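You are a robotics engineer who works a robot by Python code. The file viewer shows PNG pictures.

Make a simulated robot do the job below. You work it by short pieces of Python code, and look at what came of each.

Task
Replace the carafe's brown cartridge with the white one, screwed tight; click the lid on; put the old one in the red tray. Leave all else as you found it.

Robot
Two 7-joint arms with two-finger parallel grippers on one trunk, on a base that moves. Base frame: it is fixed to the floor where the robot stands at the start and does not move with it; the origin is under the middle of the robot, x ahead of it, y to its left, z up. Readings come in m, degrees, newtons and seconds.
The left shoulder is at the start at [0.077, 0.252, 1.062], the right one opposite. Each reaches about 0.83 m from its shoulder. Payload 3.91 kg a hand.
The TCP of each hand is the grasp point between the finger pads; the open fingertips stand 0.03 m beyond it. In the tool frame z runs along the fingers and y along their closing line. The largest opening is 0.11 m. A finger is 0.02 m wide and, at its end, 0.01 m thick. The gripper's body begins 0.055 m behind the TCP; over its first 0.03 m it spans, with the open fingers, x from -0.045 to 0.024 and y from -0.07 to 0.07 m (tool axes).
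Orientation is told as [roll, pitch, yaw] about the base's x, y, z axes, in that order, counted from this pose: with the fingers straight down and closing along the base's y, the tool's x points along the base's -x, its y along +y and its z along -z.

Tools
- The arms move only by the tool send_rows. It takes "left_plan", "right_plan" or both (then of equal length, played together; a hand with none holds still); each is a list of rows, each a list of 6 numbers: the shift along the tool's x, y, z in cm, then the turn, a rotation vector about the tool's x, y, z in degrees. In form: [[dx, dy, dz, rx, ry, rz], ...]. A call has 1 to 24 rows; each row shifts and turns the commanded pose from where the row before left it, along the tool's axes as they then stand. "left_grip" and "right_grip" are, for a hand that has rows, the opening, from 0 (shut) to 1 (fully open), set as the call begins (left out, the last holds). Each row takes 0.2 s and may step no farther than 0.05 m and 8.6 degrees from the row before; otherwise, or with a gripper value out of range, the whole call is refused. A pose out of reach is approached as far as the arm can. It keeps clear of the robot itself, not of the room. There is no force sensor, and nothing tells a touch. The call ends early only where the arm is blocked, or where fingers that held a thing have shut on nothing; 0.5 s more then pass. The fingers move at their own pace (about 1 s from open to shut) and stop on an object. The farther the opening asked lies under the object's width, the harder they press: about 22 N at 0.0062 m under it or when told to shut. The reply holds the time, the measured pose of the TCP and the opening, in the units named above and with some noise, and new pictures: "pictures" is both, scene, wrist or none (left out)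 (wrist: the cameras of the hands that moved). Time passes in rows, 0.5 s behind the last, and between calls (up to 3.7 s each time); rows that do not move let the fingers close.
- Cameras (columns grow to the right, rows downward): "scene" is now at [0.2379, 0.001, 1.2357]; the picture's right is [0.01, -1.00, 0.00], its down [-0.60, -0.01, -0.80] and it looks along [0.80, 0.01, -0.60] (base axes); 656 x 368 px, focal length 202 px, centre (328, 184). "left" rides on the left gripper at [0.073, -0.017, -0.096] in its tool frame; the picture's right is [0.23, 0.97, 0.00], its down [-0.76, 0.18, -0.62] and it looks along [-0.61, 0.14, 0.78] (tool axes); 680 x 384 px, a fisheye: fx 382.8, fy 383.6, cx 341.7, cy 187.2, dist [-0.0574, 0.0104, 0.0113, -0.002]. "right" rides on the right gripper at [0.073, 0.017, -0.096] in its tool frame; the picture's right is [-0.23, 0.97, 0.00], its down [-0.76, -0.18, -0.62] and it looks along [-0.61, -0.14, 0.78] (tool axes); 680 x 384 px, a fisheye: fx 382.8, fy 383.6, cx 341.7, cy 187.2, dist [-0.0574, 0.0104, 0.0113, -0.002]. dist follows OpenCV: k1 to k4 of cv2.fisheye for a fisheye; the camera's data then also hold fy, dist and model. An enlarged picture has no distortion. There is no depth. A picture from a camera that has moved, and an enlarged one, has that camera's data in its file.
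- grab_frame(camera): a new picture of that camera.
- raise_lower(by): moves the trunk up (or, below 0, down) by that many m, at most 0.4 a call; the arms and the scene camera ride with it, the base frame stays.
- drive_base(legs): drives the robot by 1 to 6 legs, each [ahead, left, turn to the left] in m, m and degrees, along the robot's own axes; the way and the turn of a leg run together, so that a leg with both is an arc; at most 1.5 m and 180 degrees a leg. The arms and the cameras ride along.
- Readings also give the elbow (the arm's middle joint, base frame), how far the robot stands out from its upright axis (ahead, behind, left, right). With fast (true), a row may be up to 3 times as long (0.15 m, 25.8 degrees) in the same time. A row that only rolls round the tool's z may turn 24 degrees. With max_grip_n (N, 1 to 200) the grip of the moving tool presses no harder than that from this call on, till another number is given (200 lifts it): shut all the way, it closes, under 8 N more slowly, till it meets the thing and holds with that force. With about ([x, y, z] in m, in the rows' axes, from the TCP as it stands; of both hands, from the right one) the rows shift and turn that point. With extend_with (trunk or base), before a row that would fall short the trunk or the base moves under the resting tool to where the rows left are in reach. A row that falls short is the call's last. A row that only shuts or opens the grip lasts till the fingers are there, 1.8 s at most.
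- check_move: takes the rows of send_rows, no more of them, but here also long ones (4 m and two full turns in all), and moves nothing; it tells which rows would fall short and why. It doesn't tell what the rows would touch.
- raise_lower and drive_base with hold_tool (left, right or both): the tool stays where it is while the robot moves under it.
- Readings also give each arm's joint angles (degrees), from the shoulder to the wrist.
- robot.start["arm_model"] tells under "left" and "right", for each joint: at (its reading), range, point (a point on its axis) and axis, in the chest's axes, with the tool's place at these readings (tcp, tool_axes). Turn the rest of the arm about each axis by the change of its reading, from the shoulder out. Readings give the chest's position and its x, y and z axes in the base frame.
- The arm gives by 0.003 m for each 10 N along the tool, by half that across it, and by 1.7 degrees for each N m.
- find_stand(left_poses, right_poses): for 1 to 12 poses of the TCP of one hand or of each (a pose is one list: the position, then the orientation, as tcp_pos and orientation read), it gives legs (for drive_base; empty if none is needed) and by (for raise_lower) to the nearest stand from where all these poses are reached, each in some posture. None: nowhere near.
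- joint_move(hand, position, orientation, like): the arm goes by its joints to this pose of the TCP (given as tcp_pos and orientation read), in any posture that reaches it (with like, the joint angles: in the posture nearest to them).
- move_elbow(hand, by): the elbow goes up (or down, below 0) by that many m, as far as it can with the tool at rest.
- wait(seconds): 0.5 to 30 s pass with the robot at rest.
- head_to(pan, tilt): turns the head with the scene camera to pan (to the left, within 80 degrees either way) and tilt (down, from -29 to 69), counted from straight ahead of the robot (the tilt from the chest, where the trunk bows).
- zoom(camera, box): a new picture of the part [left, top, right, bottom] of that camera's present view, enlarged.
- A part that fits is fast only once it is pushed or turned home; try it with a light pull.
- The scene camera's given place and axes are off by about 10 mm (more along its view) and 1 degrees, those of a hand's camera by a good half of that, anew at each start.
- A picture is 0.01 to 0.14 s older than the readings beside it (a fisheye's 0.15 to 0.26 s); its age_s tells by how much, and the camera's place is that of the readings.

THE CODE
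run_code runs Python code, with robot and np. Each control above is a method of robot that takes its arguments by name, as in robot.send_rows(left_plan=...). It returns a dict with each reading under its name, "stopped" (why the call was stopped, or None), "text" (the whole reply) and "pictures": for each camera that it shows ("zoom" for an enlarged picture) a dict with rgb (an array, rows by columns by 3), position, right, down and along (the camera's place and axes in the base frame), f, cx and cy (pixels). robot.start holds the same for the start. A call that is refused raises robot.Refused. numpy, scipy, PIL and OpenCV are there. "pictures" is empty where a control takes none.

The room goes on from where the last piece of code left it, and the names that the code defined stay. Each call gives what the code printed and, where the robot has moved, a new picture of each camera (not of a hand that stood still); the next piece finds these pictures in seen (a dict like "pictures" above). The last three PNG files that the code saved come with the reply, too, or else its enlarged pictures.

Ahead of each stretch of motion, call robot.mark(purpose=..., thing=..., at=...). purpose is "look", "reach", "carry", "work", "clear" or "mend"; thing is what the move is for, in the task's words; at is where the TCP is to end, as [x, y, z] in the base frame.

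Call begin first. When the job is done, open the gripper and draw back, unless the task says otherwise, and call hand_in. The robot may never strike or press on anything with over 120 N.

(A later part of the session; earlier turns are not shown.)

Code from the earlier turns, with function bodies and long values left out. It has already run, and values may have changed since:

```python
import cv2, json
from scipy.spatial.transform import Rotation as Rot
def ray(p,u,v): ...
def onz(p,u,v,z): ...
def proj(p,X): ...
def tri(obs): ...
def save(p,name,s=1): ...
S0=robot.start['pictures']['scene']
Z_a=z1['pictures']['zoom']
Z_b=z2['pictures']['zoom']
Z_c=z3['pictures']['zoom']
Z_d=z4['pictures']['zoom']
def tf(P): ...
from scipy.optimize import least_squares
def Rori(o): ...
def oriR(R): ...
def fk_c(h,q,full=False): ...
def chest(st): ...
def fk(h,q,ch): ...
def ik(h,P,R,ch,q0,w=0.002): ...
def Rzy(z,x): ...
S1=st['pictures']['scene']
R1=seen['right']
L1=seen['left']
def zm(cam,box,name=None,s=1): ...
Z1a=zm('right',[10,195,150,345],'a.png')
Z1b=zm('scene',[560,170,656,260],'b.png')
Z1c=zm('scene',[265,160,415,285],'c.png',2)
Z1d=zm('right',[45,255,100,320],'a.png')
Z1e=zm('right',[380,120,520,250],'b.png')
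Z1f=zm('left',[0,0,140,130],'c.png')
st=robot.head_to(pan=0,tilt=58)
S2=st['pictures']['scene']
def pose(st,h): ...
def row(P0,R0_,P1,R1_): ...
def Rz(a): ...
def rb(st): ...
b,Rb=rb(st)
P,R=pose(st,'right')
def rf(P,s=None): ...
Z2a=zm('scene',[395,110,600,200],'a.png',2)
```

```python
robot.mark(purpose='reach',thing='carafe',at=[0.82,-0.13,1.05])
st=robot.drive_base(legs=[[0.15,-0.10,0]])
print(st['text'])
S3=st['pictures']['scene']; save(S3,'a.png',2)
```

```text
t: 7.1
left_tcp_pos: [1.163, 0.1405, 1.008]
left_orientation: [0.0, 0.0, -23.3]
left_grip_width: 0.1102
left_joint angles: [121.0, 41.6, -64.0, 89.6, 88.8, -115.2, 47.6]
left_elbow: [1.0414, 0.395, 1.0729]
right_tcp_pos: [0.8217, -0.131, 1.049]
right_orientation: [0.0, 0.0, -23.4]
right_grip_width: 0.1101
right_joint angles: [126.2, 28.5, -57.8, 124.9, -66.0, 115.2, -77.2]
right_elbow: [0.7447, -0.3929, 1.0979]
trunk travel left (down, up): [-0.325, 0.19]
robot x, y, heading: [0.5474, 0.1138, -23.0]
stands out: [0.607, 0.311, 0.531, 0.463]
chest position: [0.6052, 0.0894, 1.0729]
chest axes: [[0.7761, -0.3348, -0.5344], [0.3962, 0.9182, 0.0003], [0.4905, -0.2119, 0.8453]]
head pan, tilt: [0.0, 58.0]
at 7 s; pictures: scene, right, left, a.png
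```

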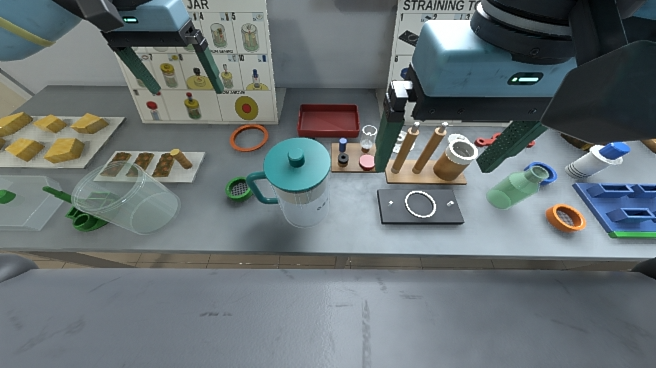

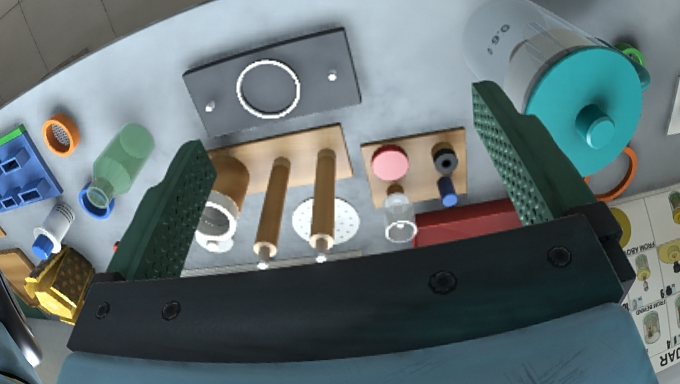

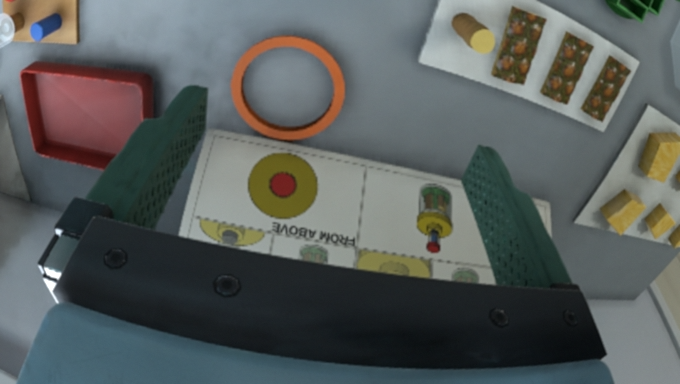

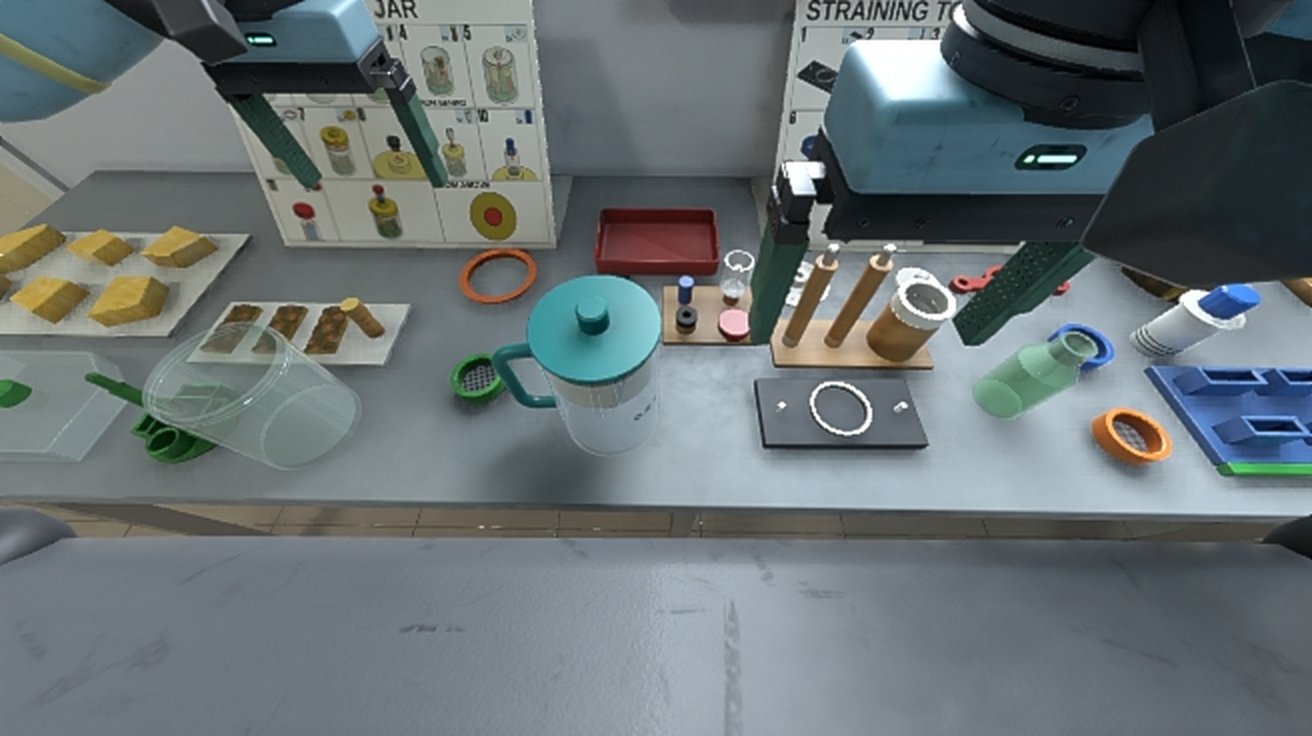

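```python
R3=seen['right'];L3=seen['left']
def tag(p,cam,parent=None):
    q=parent or p
    p['cam']=cam; p['PR']=np.stack([q['right'],q['down'],q['along']],1); return p
for p,c in [(S0,'scene'),(S1,'scene'),(S2,'scene'),(S3,'scene'),(R1,'right'),(L1,'left'),(R3,'right'),(L3,'left')]: tag(p,c)
for p in [Z_a,Z_b,Z_c,Z_d,Z1b,Z1c,Z2a]: tag(p,'scene')
for p in [Z1a,Z1d,Z1e]: tag(p,'right',R1)
tag(Z1f,'left',L1)
def gf(cam): return tag(robot.grab_frame(camera=cam)['pictures'][cam],cam)
def zm(cam,box,name=None,s=1):
    p=robot.zoom(camera=cam,box=[int(round(x)) for x in box])['pictures']['zoom']
    tag(p,cam,None if cam=='scene' else gf(cam))
    if name: save(p,name,s)
    return p
for i in range(3):
    g=robot.grab_frame(camera='right'); p=g['pictures']['right']; print(p['position'],p['along'],list(g.keys()))
Z3a=zm('scene',[215,100,435,235],'a.png',2)
Z3b=zm('right',[510,25,670,190],'b.png',1.5)
Z3c=zm('scene',[470,125,656,240],'c.png',2)
```

```text
[ 0.762  -0.0858  1.1457] [ 0.5005 -0.3714 -0.7821] ['stopped', 'text', 'taken', 'pictures']
[ 0.762  -0.0858  1.1457] [ 0.5005 -0.3714 -0.7821] ['stopped', 'text', 'taken', 'pictures']
[ 0.762  -0.0858  1.1457] [ 0.5005 -0.3714 -0.7821] ['stopped', 'text', 'taken', 'pictures']
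at 7 s; pictures: a.png, b.png, c.png
```

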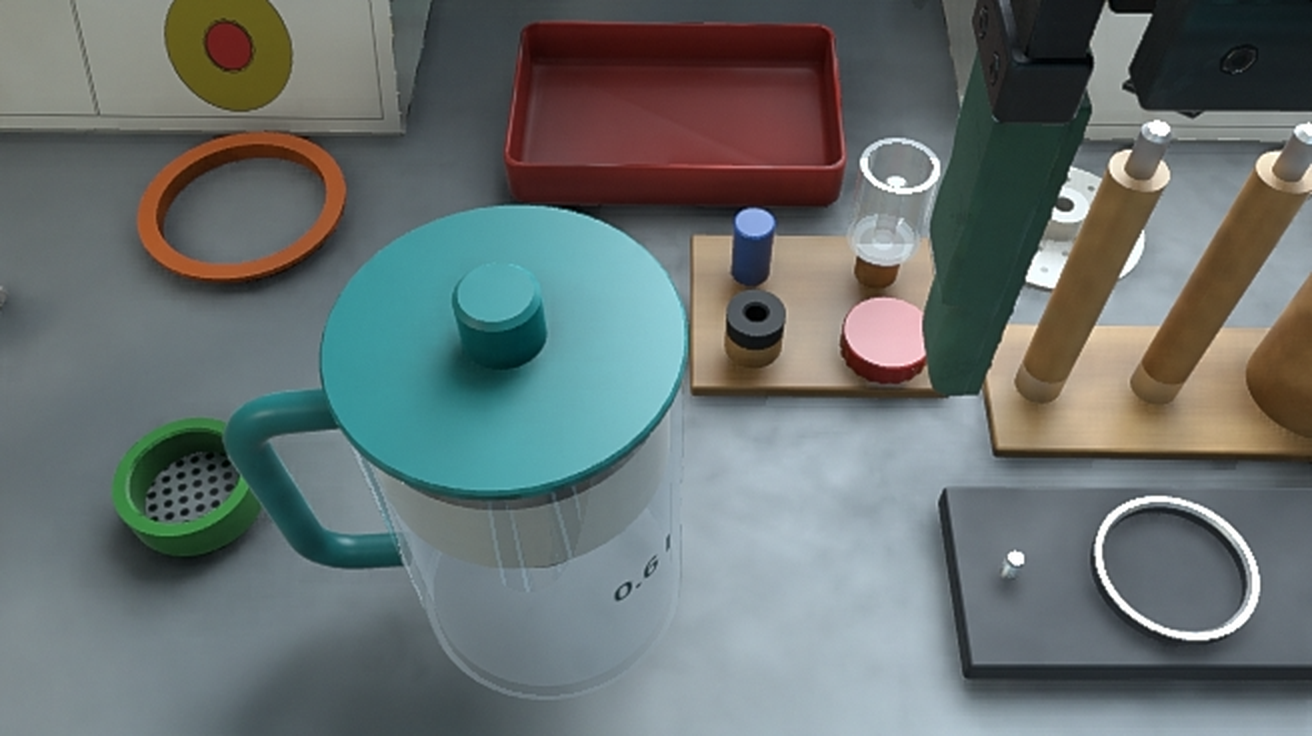

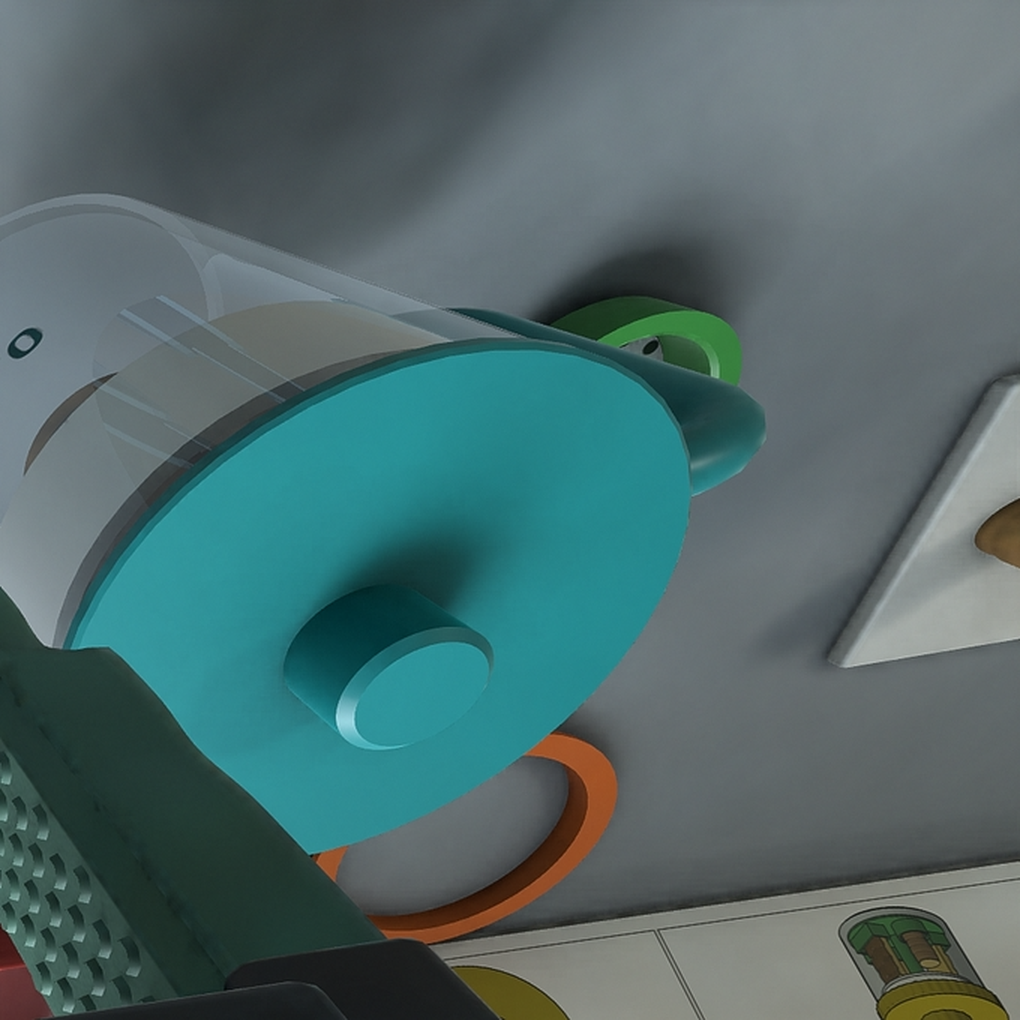

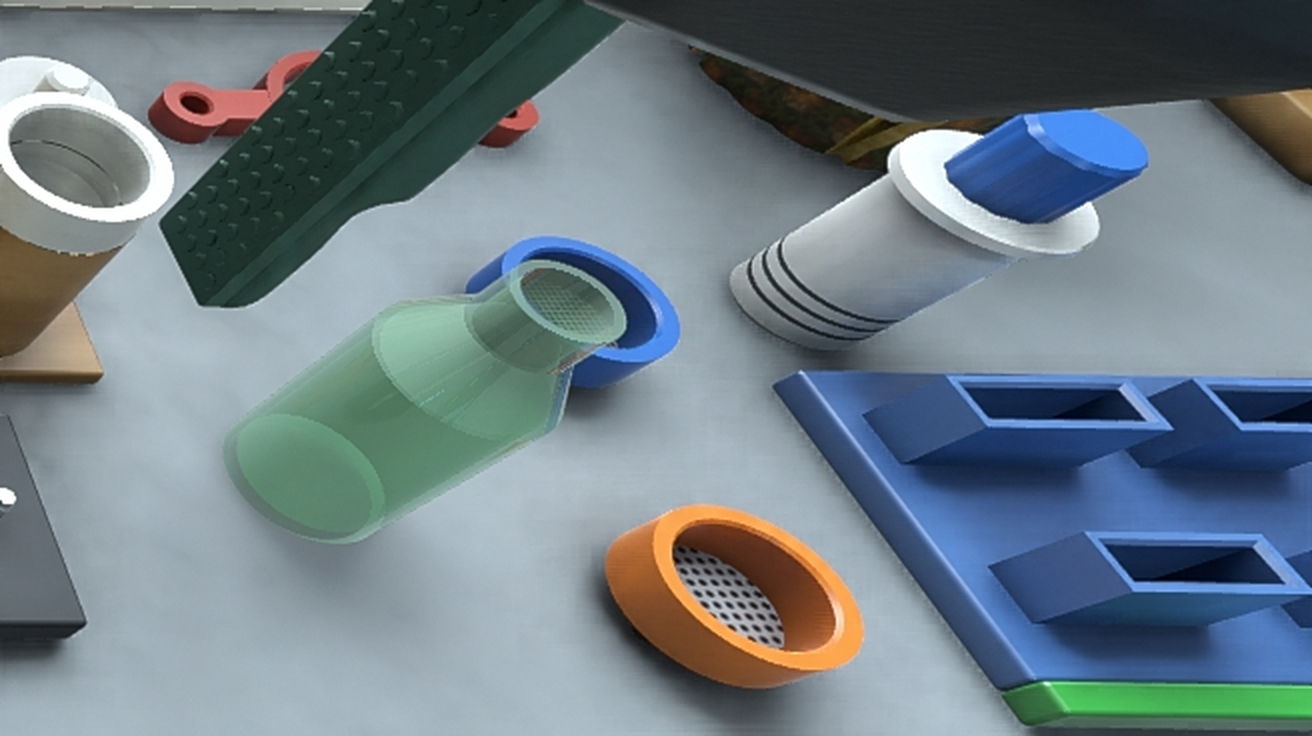

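```python
Z3d=zm('right',[170,10,480,280],'a.png',1.5)
Z3e=zm('right',[0,100,170,330],'b.png',1.5)
Z3f=zm('left',[0,0,360,230],'c.png',1.5)
```

```text
at 7 s; pictures: a.png, b.png, c.png
```

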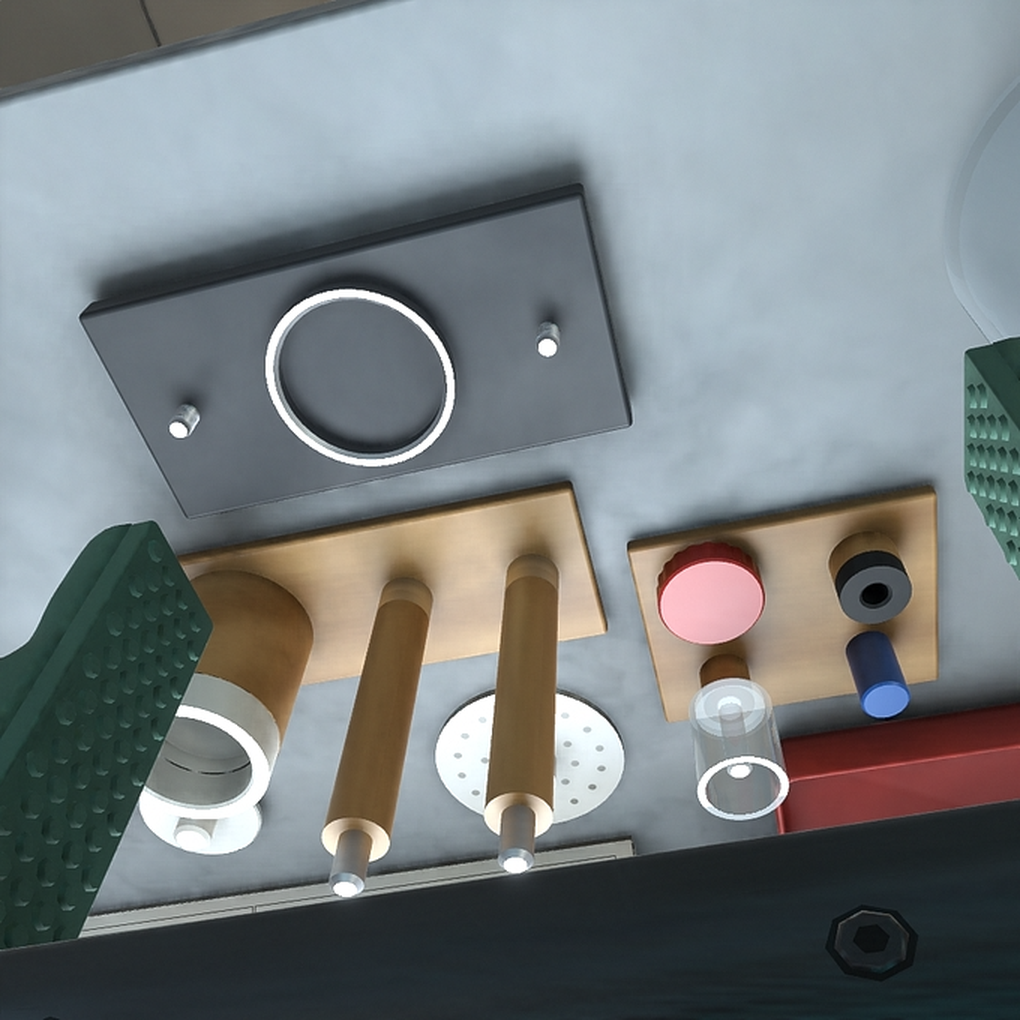

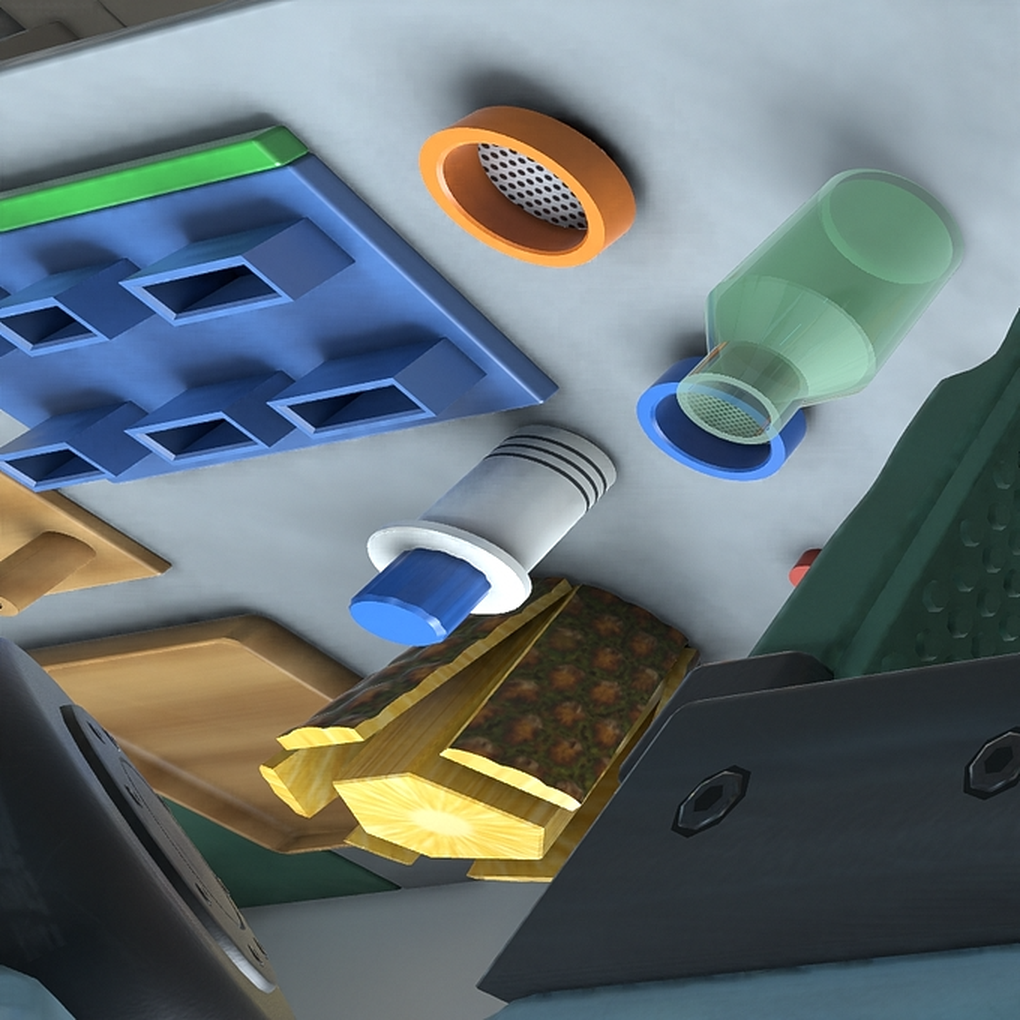

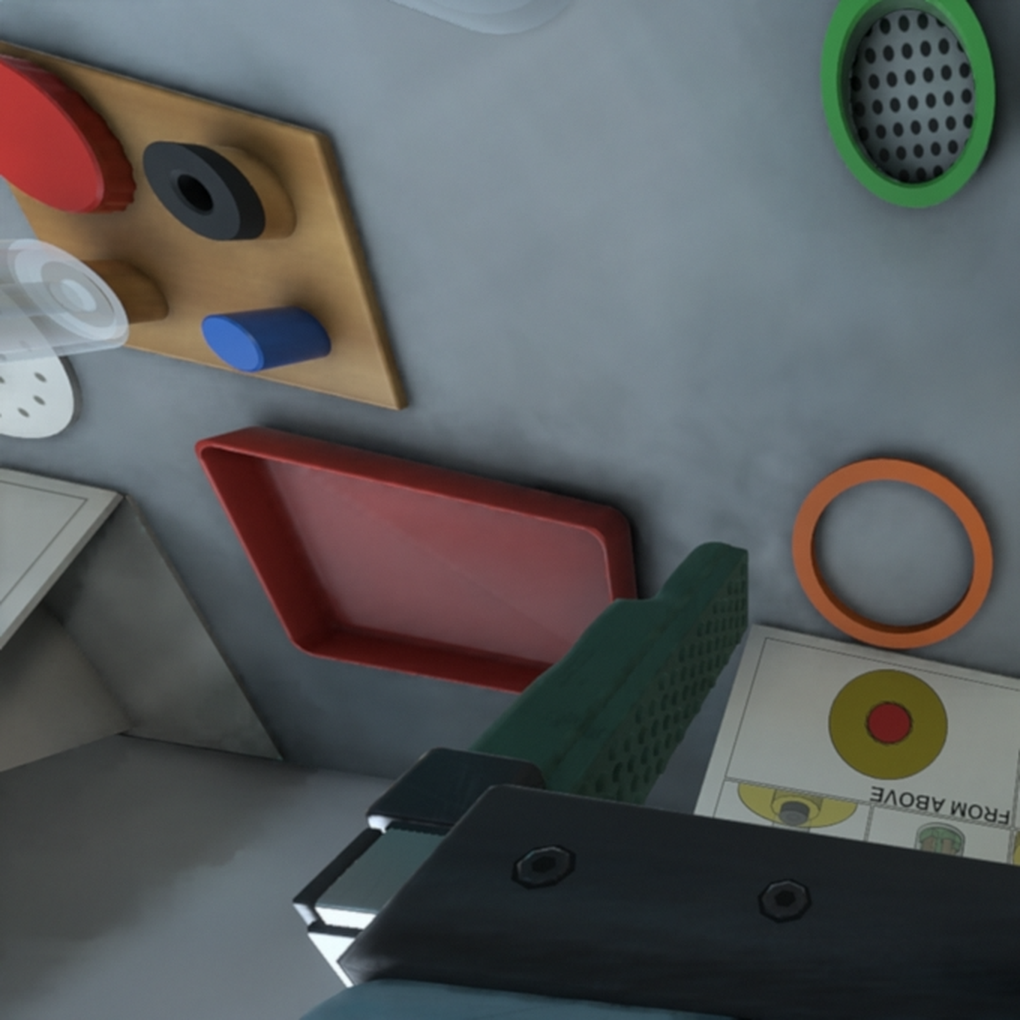

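```python
print([p['position'][2] for p in [robot.start['pictures']['right'],R1,R3]],[p['position'][2] for p in [robot.start['pictures']['left'],L1,L3]])
F1=zm('right',[160,125,240,205]);F2=zm('right',[450,65,530,145]);F3=zm('left',[150,70,230,150]);F4=zm('left',[445,130,525,210])
def mark_on(p,X,col=(255,0,0),r=3,img=None,s=1):
    im=img if img is not None else cv2.resize(p['rgb'],None,fx=s,fy=s,interpolation=cv2.INTER_CUBIC).copy()
    for u,v in proj(p,X):
        if abs(u)<5000 and abs(v)<5000: cv2.circle(im,(int(round(u*s)),int(round(v*s))),r,col,-1)
    return im
ims=[]
for p,h in [(F1,'right'),(F2,'right'),(F3,'left'),(F4,'left')]:
    P,R=pose(st,h)
    ims.append(mark_on(p,[P+R@np.array([x,y,0.03]) for x in(-.01,0,.01) for y in(-.055,.055)]))
save(np.vstack([np.hstack(ims[:2]),np.hstack(ims[2:])]),'a.png')
F5=zm('scene',[365,90,555,190]);P,R=pose(st,'right');save(mark_on(F5,[P+R@np.array([x,y,0.03]) for x in(-.01,0,.01) for y in(-.055,.055)],s=2),'b.png')
F6=zm('scene',[100,30,240,105]);P,R=pose(st,'left');save(mark_on(F6,[P+R@np.array([x,y,0.03]) for x in(-.01,0,.01) for y in(-.055,.055)],s=2),'c.png')
```

```text
[np.float64(1.1461), np.float64(1.1465), np.float64(1.1457)] [np.float64(1.1043), np.float64(1.1057), np.float64(1.1054)]
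at 7 s; pictures: a.png, b.png, c.png
```

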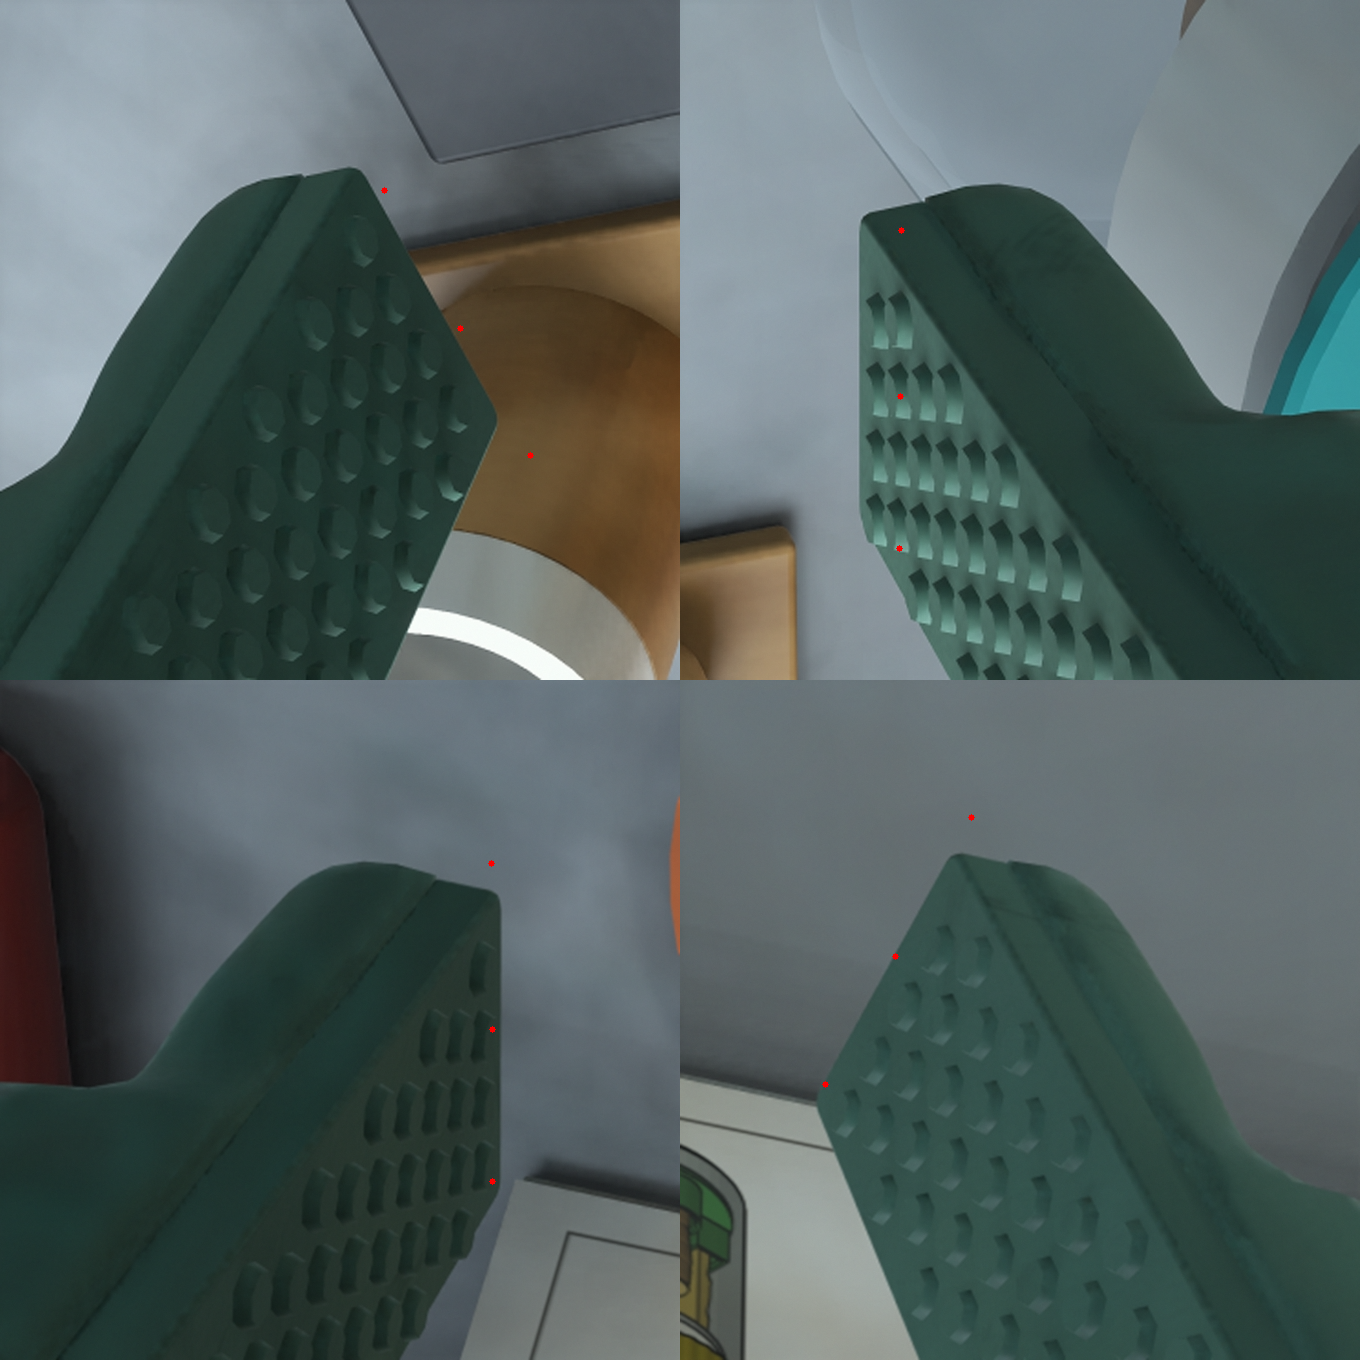

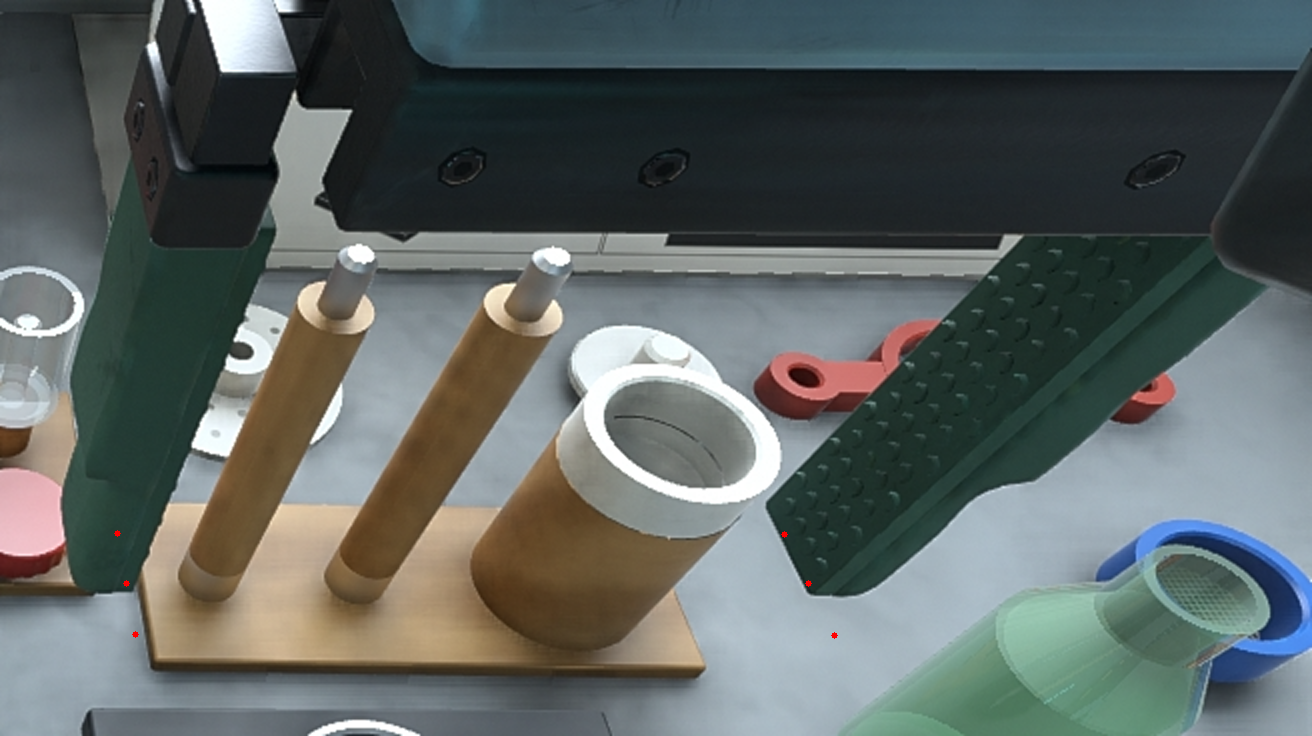

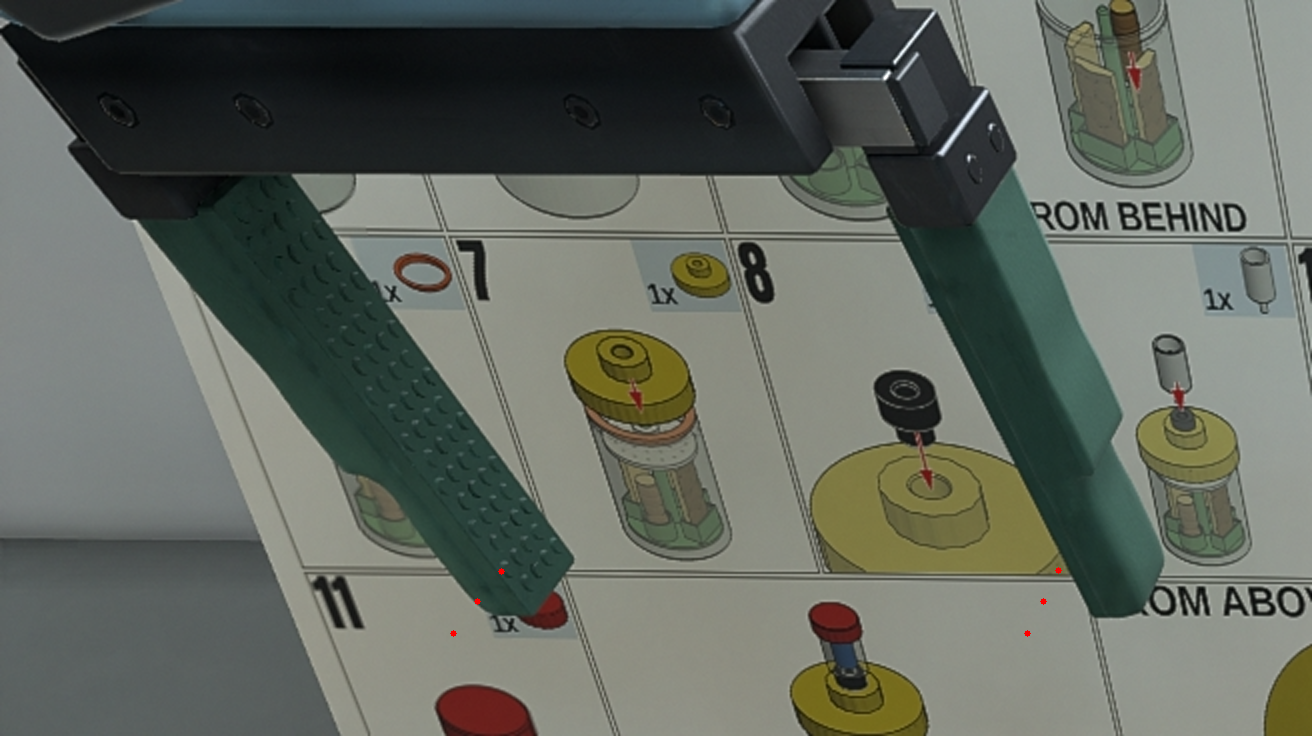

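```python
# nominal mounts
MOUNT={}
for h,sg in [('left',-1),('right',1)]:
    p=robot.start['pictures'][h]; 
    Rm=np.array([[ -sg*0.2294,0.9733,0],[-0.7622,-sg*0.1796,-0.622],[-0.6053,-sg*0.1429,0.7831]]).T
    U,_,Vt=np.linalg.svd(Rm); MOUNT[h]=(np.array([0.0731,sg*0.0172,-0.096]),U@Vt)
    print(Rori(robot.start[h+'_orientation']).T@np.stack([p['right'],p['down'],p['along']],1)-MOUNT[h][1])
def toolpose(p):
    t,Rm=MOUNT[p['cam']]; R=p['PR']@Rm.T; return p['position']-R@t,R
print(toolpose(R3)[0],pose(st,'right')[0],toolpose(L3)[0],pose(st,'left')[0],oriR(toolpose(R3)[1]))
OBS=[]   # (name,pic,u,v,sigma_px)
KNOWN=[] # (X,pic,u,v,sigma_m)
CIRC=[]  # (name,pic,pts,sigma_px)
def ob(name,p,u,v,s=1,sig=1.0): OBS.append((name,p,(u+.5)/s-.5,(v+.5)/s-.5,sig))
def tipob(par,x,y,p,u,v,s=1,sig=0.0004):
    P,R=toolpose(par); KNOWN.append((P+R@np.array([x,y,0.03]),p,(u+.5)/s-.5,(v+.5)/s-.5,sig))
w=0.0551
tipob(R3,.01,-w,F1,358,165);tipob(R3,-.01,-w,F1,500,421);tipob(R3,.01,w,F2,860-680,213);tipob(R3,-.01,w,F2,860-680,528)
tipob(L3,.01,-w,F3,500,893-680);tipob(L3,-.01,-w,F3,499,1203-680);tipob(L3,.01,w,F4,953-680,851-680);tipob(L3,-.01,w,F4,814-680,1104-680)
tipob(R3,.01,-w,F5,809,595,2,.0008);tipob(R3,-.01,-w,F5,765,503,2,.0008);tipob(R3,.01,w,F5,134,592,2,.0008)
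tipob(L3,.01,w,F6,530,616,2,.0008);tipob(L3,-.01,w,F6,575,559,2,.0008);tipob(L3,.01,-w,F6,1091,617,2,.0008)
for nm,l in dict(
 knob=[(Z3a,497,293,2),(Z3b,421,693,1.5),(Z1c,731,186,2),(Z_a,336,41,1)],
 bluepeg=[(Z3a,755,223,2),(Z3d,885,700,1.5),(Z3f,230,343,1.5),(Z1f,175,581,1),(Z_a,535,172,1)],
 blk=[(Z3a,756,313,2),(Z3d,875,594,1.5),(Z3f,193,192,1.5),(Z1f,136,476,1),(Z_a,514,210,1)],
 pin1=[(Z3a,1015,558,2),(Z3d,547,347,1.5),(Z_a,586,337,1),(Z2a,160,344,2)],
 pin2=[(Z3d,178,429,1.5),(Z2a,488,346,2),(Z3c,6,496,2)],
 post1=[(F5,358,254,2),(Z3d,516,864,1.5),(Z_b,335,62,1)],
 post2=[(F5,552,257,2),(Z3d,345,888,1.5),(Z_b,406,74,1)],
 wring=[(Z3a,1177,567,2),(Z3d,360,377,1.5),(Z2a,317,356,2)],
 oring=[(Z3a,242,205,2),(Z3f,892,553,1.5),(Z1c,383,193,2)],
 reddot=[(Z3a,229,45,2),(Z3f,889,722,1.5),(Z1c,376,67,2)],
 slotA=[(Z3c,1084,532,2),(Z3e,243,256,1.5),(Z1a,247,196,1)],
 slotB=[(Z3c,1132,592,2),(Z3e,291,298,1.5)],
 slotC=[(Z3c,945,376,2),(Z3e,437,414,1.5)],
 slotD=[(Z3c,985,428,2),(Z3e,393,377,1.5)],
 wtop=[(Z3c,1093,141,2),(Z3e,392,624,1.5)],
 ostr=[(Z3c,757,587,2),(Z3e,511,197,1.5)],
 cork=[(L3,483,41,1),(S3,350,303,2),(Z1c,70,236,2),(L1,314,172,1)],
 ).items():
    for p,u,v,s in l: ob(nm,p,u,v,s)
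# fix slot correspondences: the near-left corner (robot side) is the upper one in the hand picture
OBS=[o for o in OBS if o[0] not in('slotA','slotB')]
ob('slotA',Z3c,1132,592,2);ob('slotA',Z3e,243,256,1.5);ob('slotA',Z1a,247,196);ob('slotB',Z3c,1084,532,2);ob('slotB',Z3e,291,298,1.5)
CAL={c:np.zeros(6) for c in['scene','left','right']}; STA={}
def skey(p): return (p['cam'],)+tuple(np.round(p['position'],4))
def cor(p,cal=None,sta=None,use_sta=True):
    c=(cal or CAL)[p['cam']]; PR=p['PR']
    s=(sta if sta is not None else STA).get(skey(p),np.zeros(6)) if use_sta else np.zeros(6)
    dR=Rot.from_rotvec(PR@c[3:]+s[3:]).as_matrix()
    q=dict(p); q['position']=p['position']+PR@c[:3]+s[:3]
    for k in['right','down','along']: q[k]=dR@p[k]
    return q
PTS={};CIR={}
def circ_res(q,pts,c):
    o=q['position']; out=[]
    D=np.array([ray(q,u,v)[1] for u,v in pts]); t=(c[2]-o[2])/D[:,2]; X=o+D*t[:,None]
    dv=X[:,:2]-c[:2]; r=np.linalg.norm(dv,axis=1); nn=np.c_[dv/r[:,None],np.zeros(len(r))]
    tg=np.c_[-nn[:,1],nn[:,0],np.zeros(len(r))]; m=np.cross(D,tg); m/=np.linalg.norm(m,axis=1)[:,None]
    return (r-c[3])*np.abs((m*nn).sum(1))/t*q['f']
def BA(verbose=True):
    names=sorted({o[0] for o in OBS}); cn=sorted({o[0] for o in CIRC})
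    keys=sorted({skey(o[1]) for o in OBS}|{skey(o[1]) for o in CIRC}); cams=['scene','left','right']
    for nme in names:
        if nme not in PTS: PTS[nme]=tri([(cor(o[1]),o[2],o[3]) for o in OBS if o[0]==nme])[0]
    x0=np.concatenate([CAL[c] for c in cams]+[STA.get(k,np.zeros(6)) for k in keys]+[PTS[k] for k in names]+[CIR[k] for k in cn])
    def un(x):
        cal={c:x[6*i:6*i+6] for i,c in enumerate(cams)}; o=18
        sta={k:x[o+6*i:o+6*i+6] for i,k in enumerate(keys)}; o+=6*len(keys)
        pts={k:x[o+3*i:o+3*i+3] for i,k in enumerate(names)}; o+=3*len(names)
        cir={k:x[o+4*i:o+4*i+4] for i,k in enumerate(cn)}
        return cal,sta,pts,cir
    def f(x):
        cal,sta,pts,cir=un(x); r=[]; cache={}
        def cq(p):
            if id(p) not in cache: cache[id(p)]=cor(p,cal,sta)
            return cache[id(p)]
        for nme,p,u,v,sg in OBS: r.append((proj(cq(p),pts[nme])[0]-[u,v])/sg)
        for X,p,u,v,sg in KNOWN:
            q=cor(p,cal,sta,p['cam']=='scene'); r.append((proj(q,X)[0]-[u,v])/p['f']*((X-q['position'])@q['along'])/sg)
        for nme,p,pp,sg in CIRC: r.append(circ_res(cq(p),pp,cir[nme])/sg)
        for c in cams: r.append(cal[c]/(np.r_[.01,.01,.015,[.017]*3] if c=='scene' else np.r_[.005,.005,.008,[.01]*3]))
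        for k in keys: r.append(sta[k]/np.r_[[.0006]*3,[.001]*3])
        return np.concatenate(r)
    r=least_squares(f,x0,loss='soft_l1',x_scale=0.01,max_nfev=25)
    cal,sta,pts,cir=un(r.x); CAL.update(cal);STA.update(sta);PTS.update(pts);CIR.update(cir)
    if verbose:
        sd=un(np.sqrt(np.diag(np.linalg.inv(r.jac.T@r.jac))))
        print('cost',r.cost,len(r.fun)-len(x0))
        for c in cams: print(c,cal[c][:3]*1000,np.degrees(cal[c][3:]),'sd',sd[0][c][:3]*1000)
        for i,o in enumerate(OBS):
            if np.abs(r.fun[2*i:2*i+2]).max()>2: print('  big',o[0],o[1]['cam'],o[2],o[3],r.fun[2*i:2*i+2])
        print('tips',r.fun[2*len(OBS):2*len(OBS)+2*len(KNOWN)].round(1))
        for k in names: print(k,pts[k],rf(pts[k],ST3),(sd[2][k]*1000).round(1))
        for k in cn: print(k,cir[k],rf(cir[k][:3],ST3),(sd[3][k]*1000).round(1))
ST3=dict(st); ST3['robot x, y, heading']=[0.5485,0.1136,-23.35]
import time;t0=time.time();BA();print(time.time()-t0)
```

```text
[[-0.0001 -0.      0.    ]
 [-0.     -0.      0.0001]
 [-0.0001 -0.0001  0.    ]]
[[ 0.0016  0.0013 -0.0023]
 [ 0.0004  0.0034 -0.0018]
 [ 0.0028 -0.0026 -0.002 ]]
[ 0.8225 -0.1306  1.0498] [ 0.8217 -0.131   1.049 ] [1.1638 0.1392 1.0094] [1.163  0.1405 1.008 ] [ -0.0412  -0.0877 -23.2846]
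cost 101.77124407542166 83
scene [ 1.0022  6.817  -8.42  ] [ 0.2988 -0.3993 -0.2436] sd [1.976  1.5191 1.0842]
left [-0.7605  0.0776 -2.7694] [-0.1491 -0.0166 -0.2664] sd [0.8599 0.8234 0.5845]
right [ 2.1469 -0.6926 -2.514 ] [-1.1415  0.1895  0.3813] sd [0.7921 0.9875 0.6932]
  big knob scene 336.0 41.0 [-0.563  -3.9169]
  big pin1 scene 586.0 337.0 [24.3334 -0.6222]
  big pin2 scene 2.75 247.75 [0.192  3.2287]
  big post2 scene 275.75 128.25 [3.6344 0.8866]
  big post2 right 229.83333333333334 591.8333333333334 [2.5767 1.0438]
  big wring scene 588.25 283.25 [-0.1801  2.6403]
  big slotC scene 472.25 187.75 [-0.9034 -2.6474]
  big slotD scene 492.25 213.75 [-0.4421 -2.4258]
  big wtop scene 546.25 70.25 [-4.3789  0.0008]
  big wtop right 261.1666666666667 415.8333333333333 [-2.3272  0.1463]
  big slotA scene 565.75 295.75 [ 2.4499 10.87  ]
  big slotA right 161.83333333333334 170.5 [ 1.2771 -2.4405]
tips [ 0.1  1.8  1.3  2.6 -0.9 -0.6 -0.7 -0.9  0.3 -0.6  0.2 -0.6  0.  -0.
 -0.9  1.1  0.6  1.  -0.   0.1 -0.8  1.1 -0.2 -0.3 -0.  -1.  -1.9  0. ]
blk [ 1.0297 -0.1307  0.808 ] [ 0.5386 -0.0336  0.808 ] [1.5 1.  2.4]
bluepeg [ 1.0732 -0.1502  0.8173] [ 0.5863 -0.0343  0.8173] [1.6 1.1 2.4]
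cork [1.1799 0.2448 0.8377] [0.5277 0.3707 0.8377] [1.6 1.  1.8]
knob [ 0.9488 -0.0003  0.9662] [0.4127 0.0541 0.9662] [1.7 0.8 1.7]
oring [1.2143 0.0786 0.789 ] [0.6252 0.2318 0.789 ] [2.2 1.  2.6]
ostr [ 0.7036 -0.4271  0.8623] [ 0.3567 -0.435   0.8623] [ 3.2 24.8 19.1]
pin1 [ 0.8725 -0.1731  0.8044] [ 0.4111 -0.1348  0.8044] [1.1 1.2 2.1]
pin2 [ 0.8186 -0.2959  0.805 ] [ 0.4102 -0.2689  0.805 ] [1.5 3.2 3.8]
post1 [ 0.9553 -0.2458  0.9359] [ 0.516  -0.1688  0.9359] [2.2 1.7 2.4]
post2 [ 0.9328 -0.2964  0.9354] [ 0.5153 -0.2241  0.9354] [2.7 2.  2.7]
reddot [1.2992 0.0578 0.8225] [0.7113 0.2463 0.8225] [3.5 1.  3.1]
slotA [ 0.6451 -0.5936  0.8128] [ 0.369  -0.6109  0.8128] [ 2.9 12.9  7.5]
slotB [ 0.6818 -0.4982  0.8809] [ 0.3649 -0.5088  0.8809] [ 3.5 23.3 14.3]
slotC [ 0.7307 -0.4748  0.9062] [ 0.4005 -0.468   0.9062] [ 2.6 40.8 24.8]
slotD [ 0.7149 -0.49    0.8928] [ 0.3919 -0.4882  0.8928] [ 3.2 33.4 20.5]
wring [ 0.8438 -0.2328  0.8007] [ 0.4084 -0.201   0.8007] [1.4 2.2 3.3]
wtop [ 0.7613 -0.4646  0.9708] [ 0.4246 -0.4465  0.9708] [ 2.4 68.7 31.4]
5.023442506790161
at 7 s; pictures: none, as the robot has not moved
```

```python
def sheet(obs,name,half=16,s=5,cols=8):
    T=[]
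    for i,(nm,p,u,v,sg) in obs:
        M=np.array([[s,0,-s*u+half*s],[0,s,-s*v+half*s]],float)
        im=cv2.warpAffine(p['rgb'],M,(2*half*s,2*half*s),flags=cv2.INTER_CUBIC)
        cv2.drawMarker(im,(half*s,half*s),(255,0,255),cv2.MARKER_CROSS,10,1)
        cv2.putText(im,f'{i} {nm}',(2,12),0,0.45,(255,255,0),1); T.append(im)
    while len(T)%cols: T.append(T[0]*0)
    save(np.vstack([np.hstack(T[i:i+cols]) for i in range(0,len(T),cols)]),name)
sheet(list(enumerate(OBS)),'a.png')
```

```text
at 7 s; pictures: a.png
```

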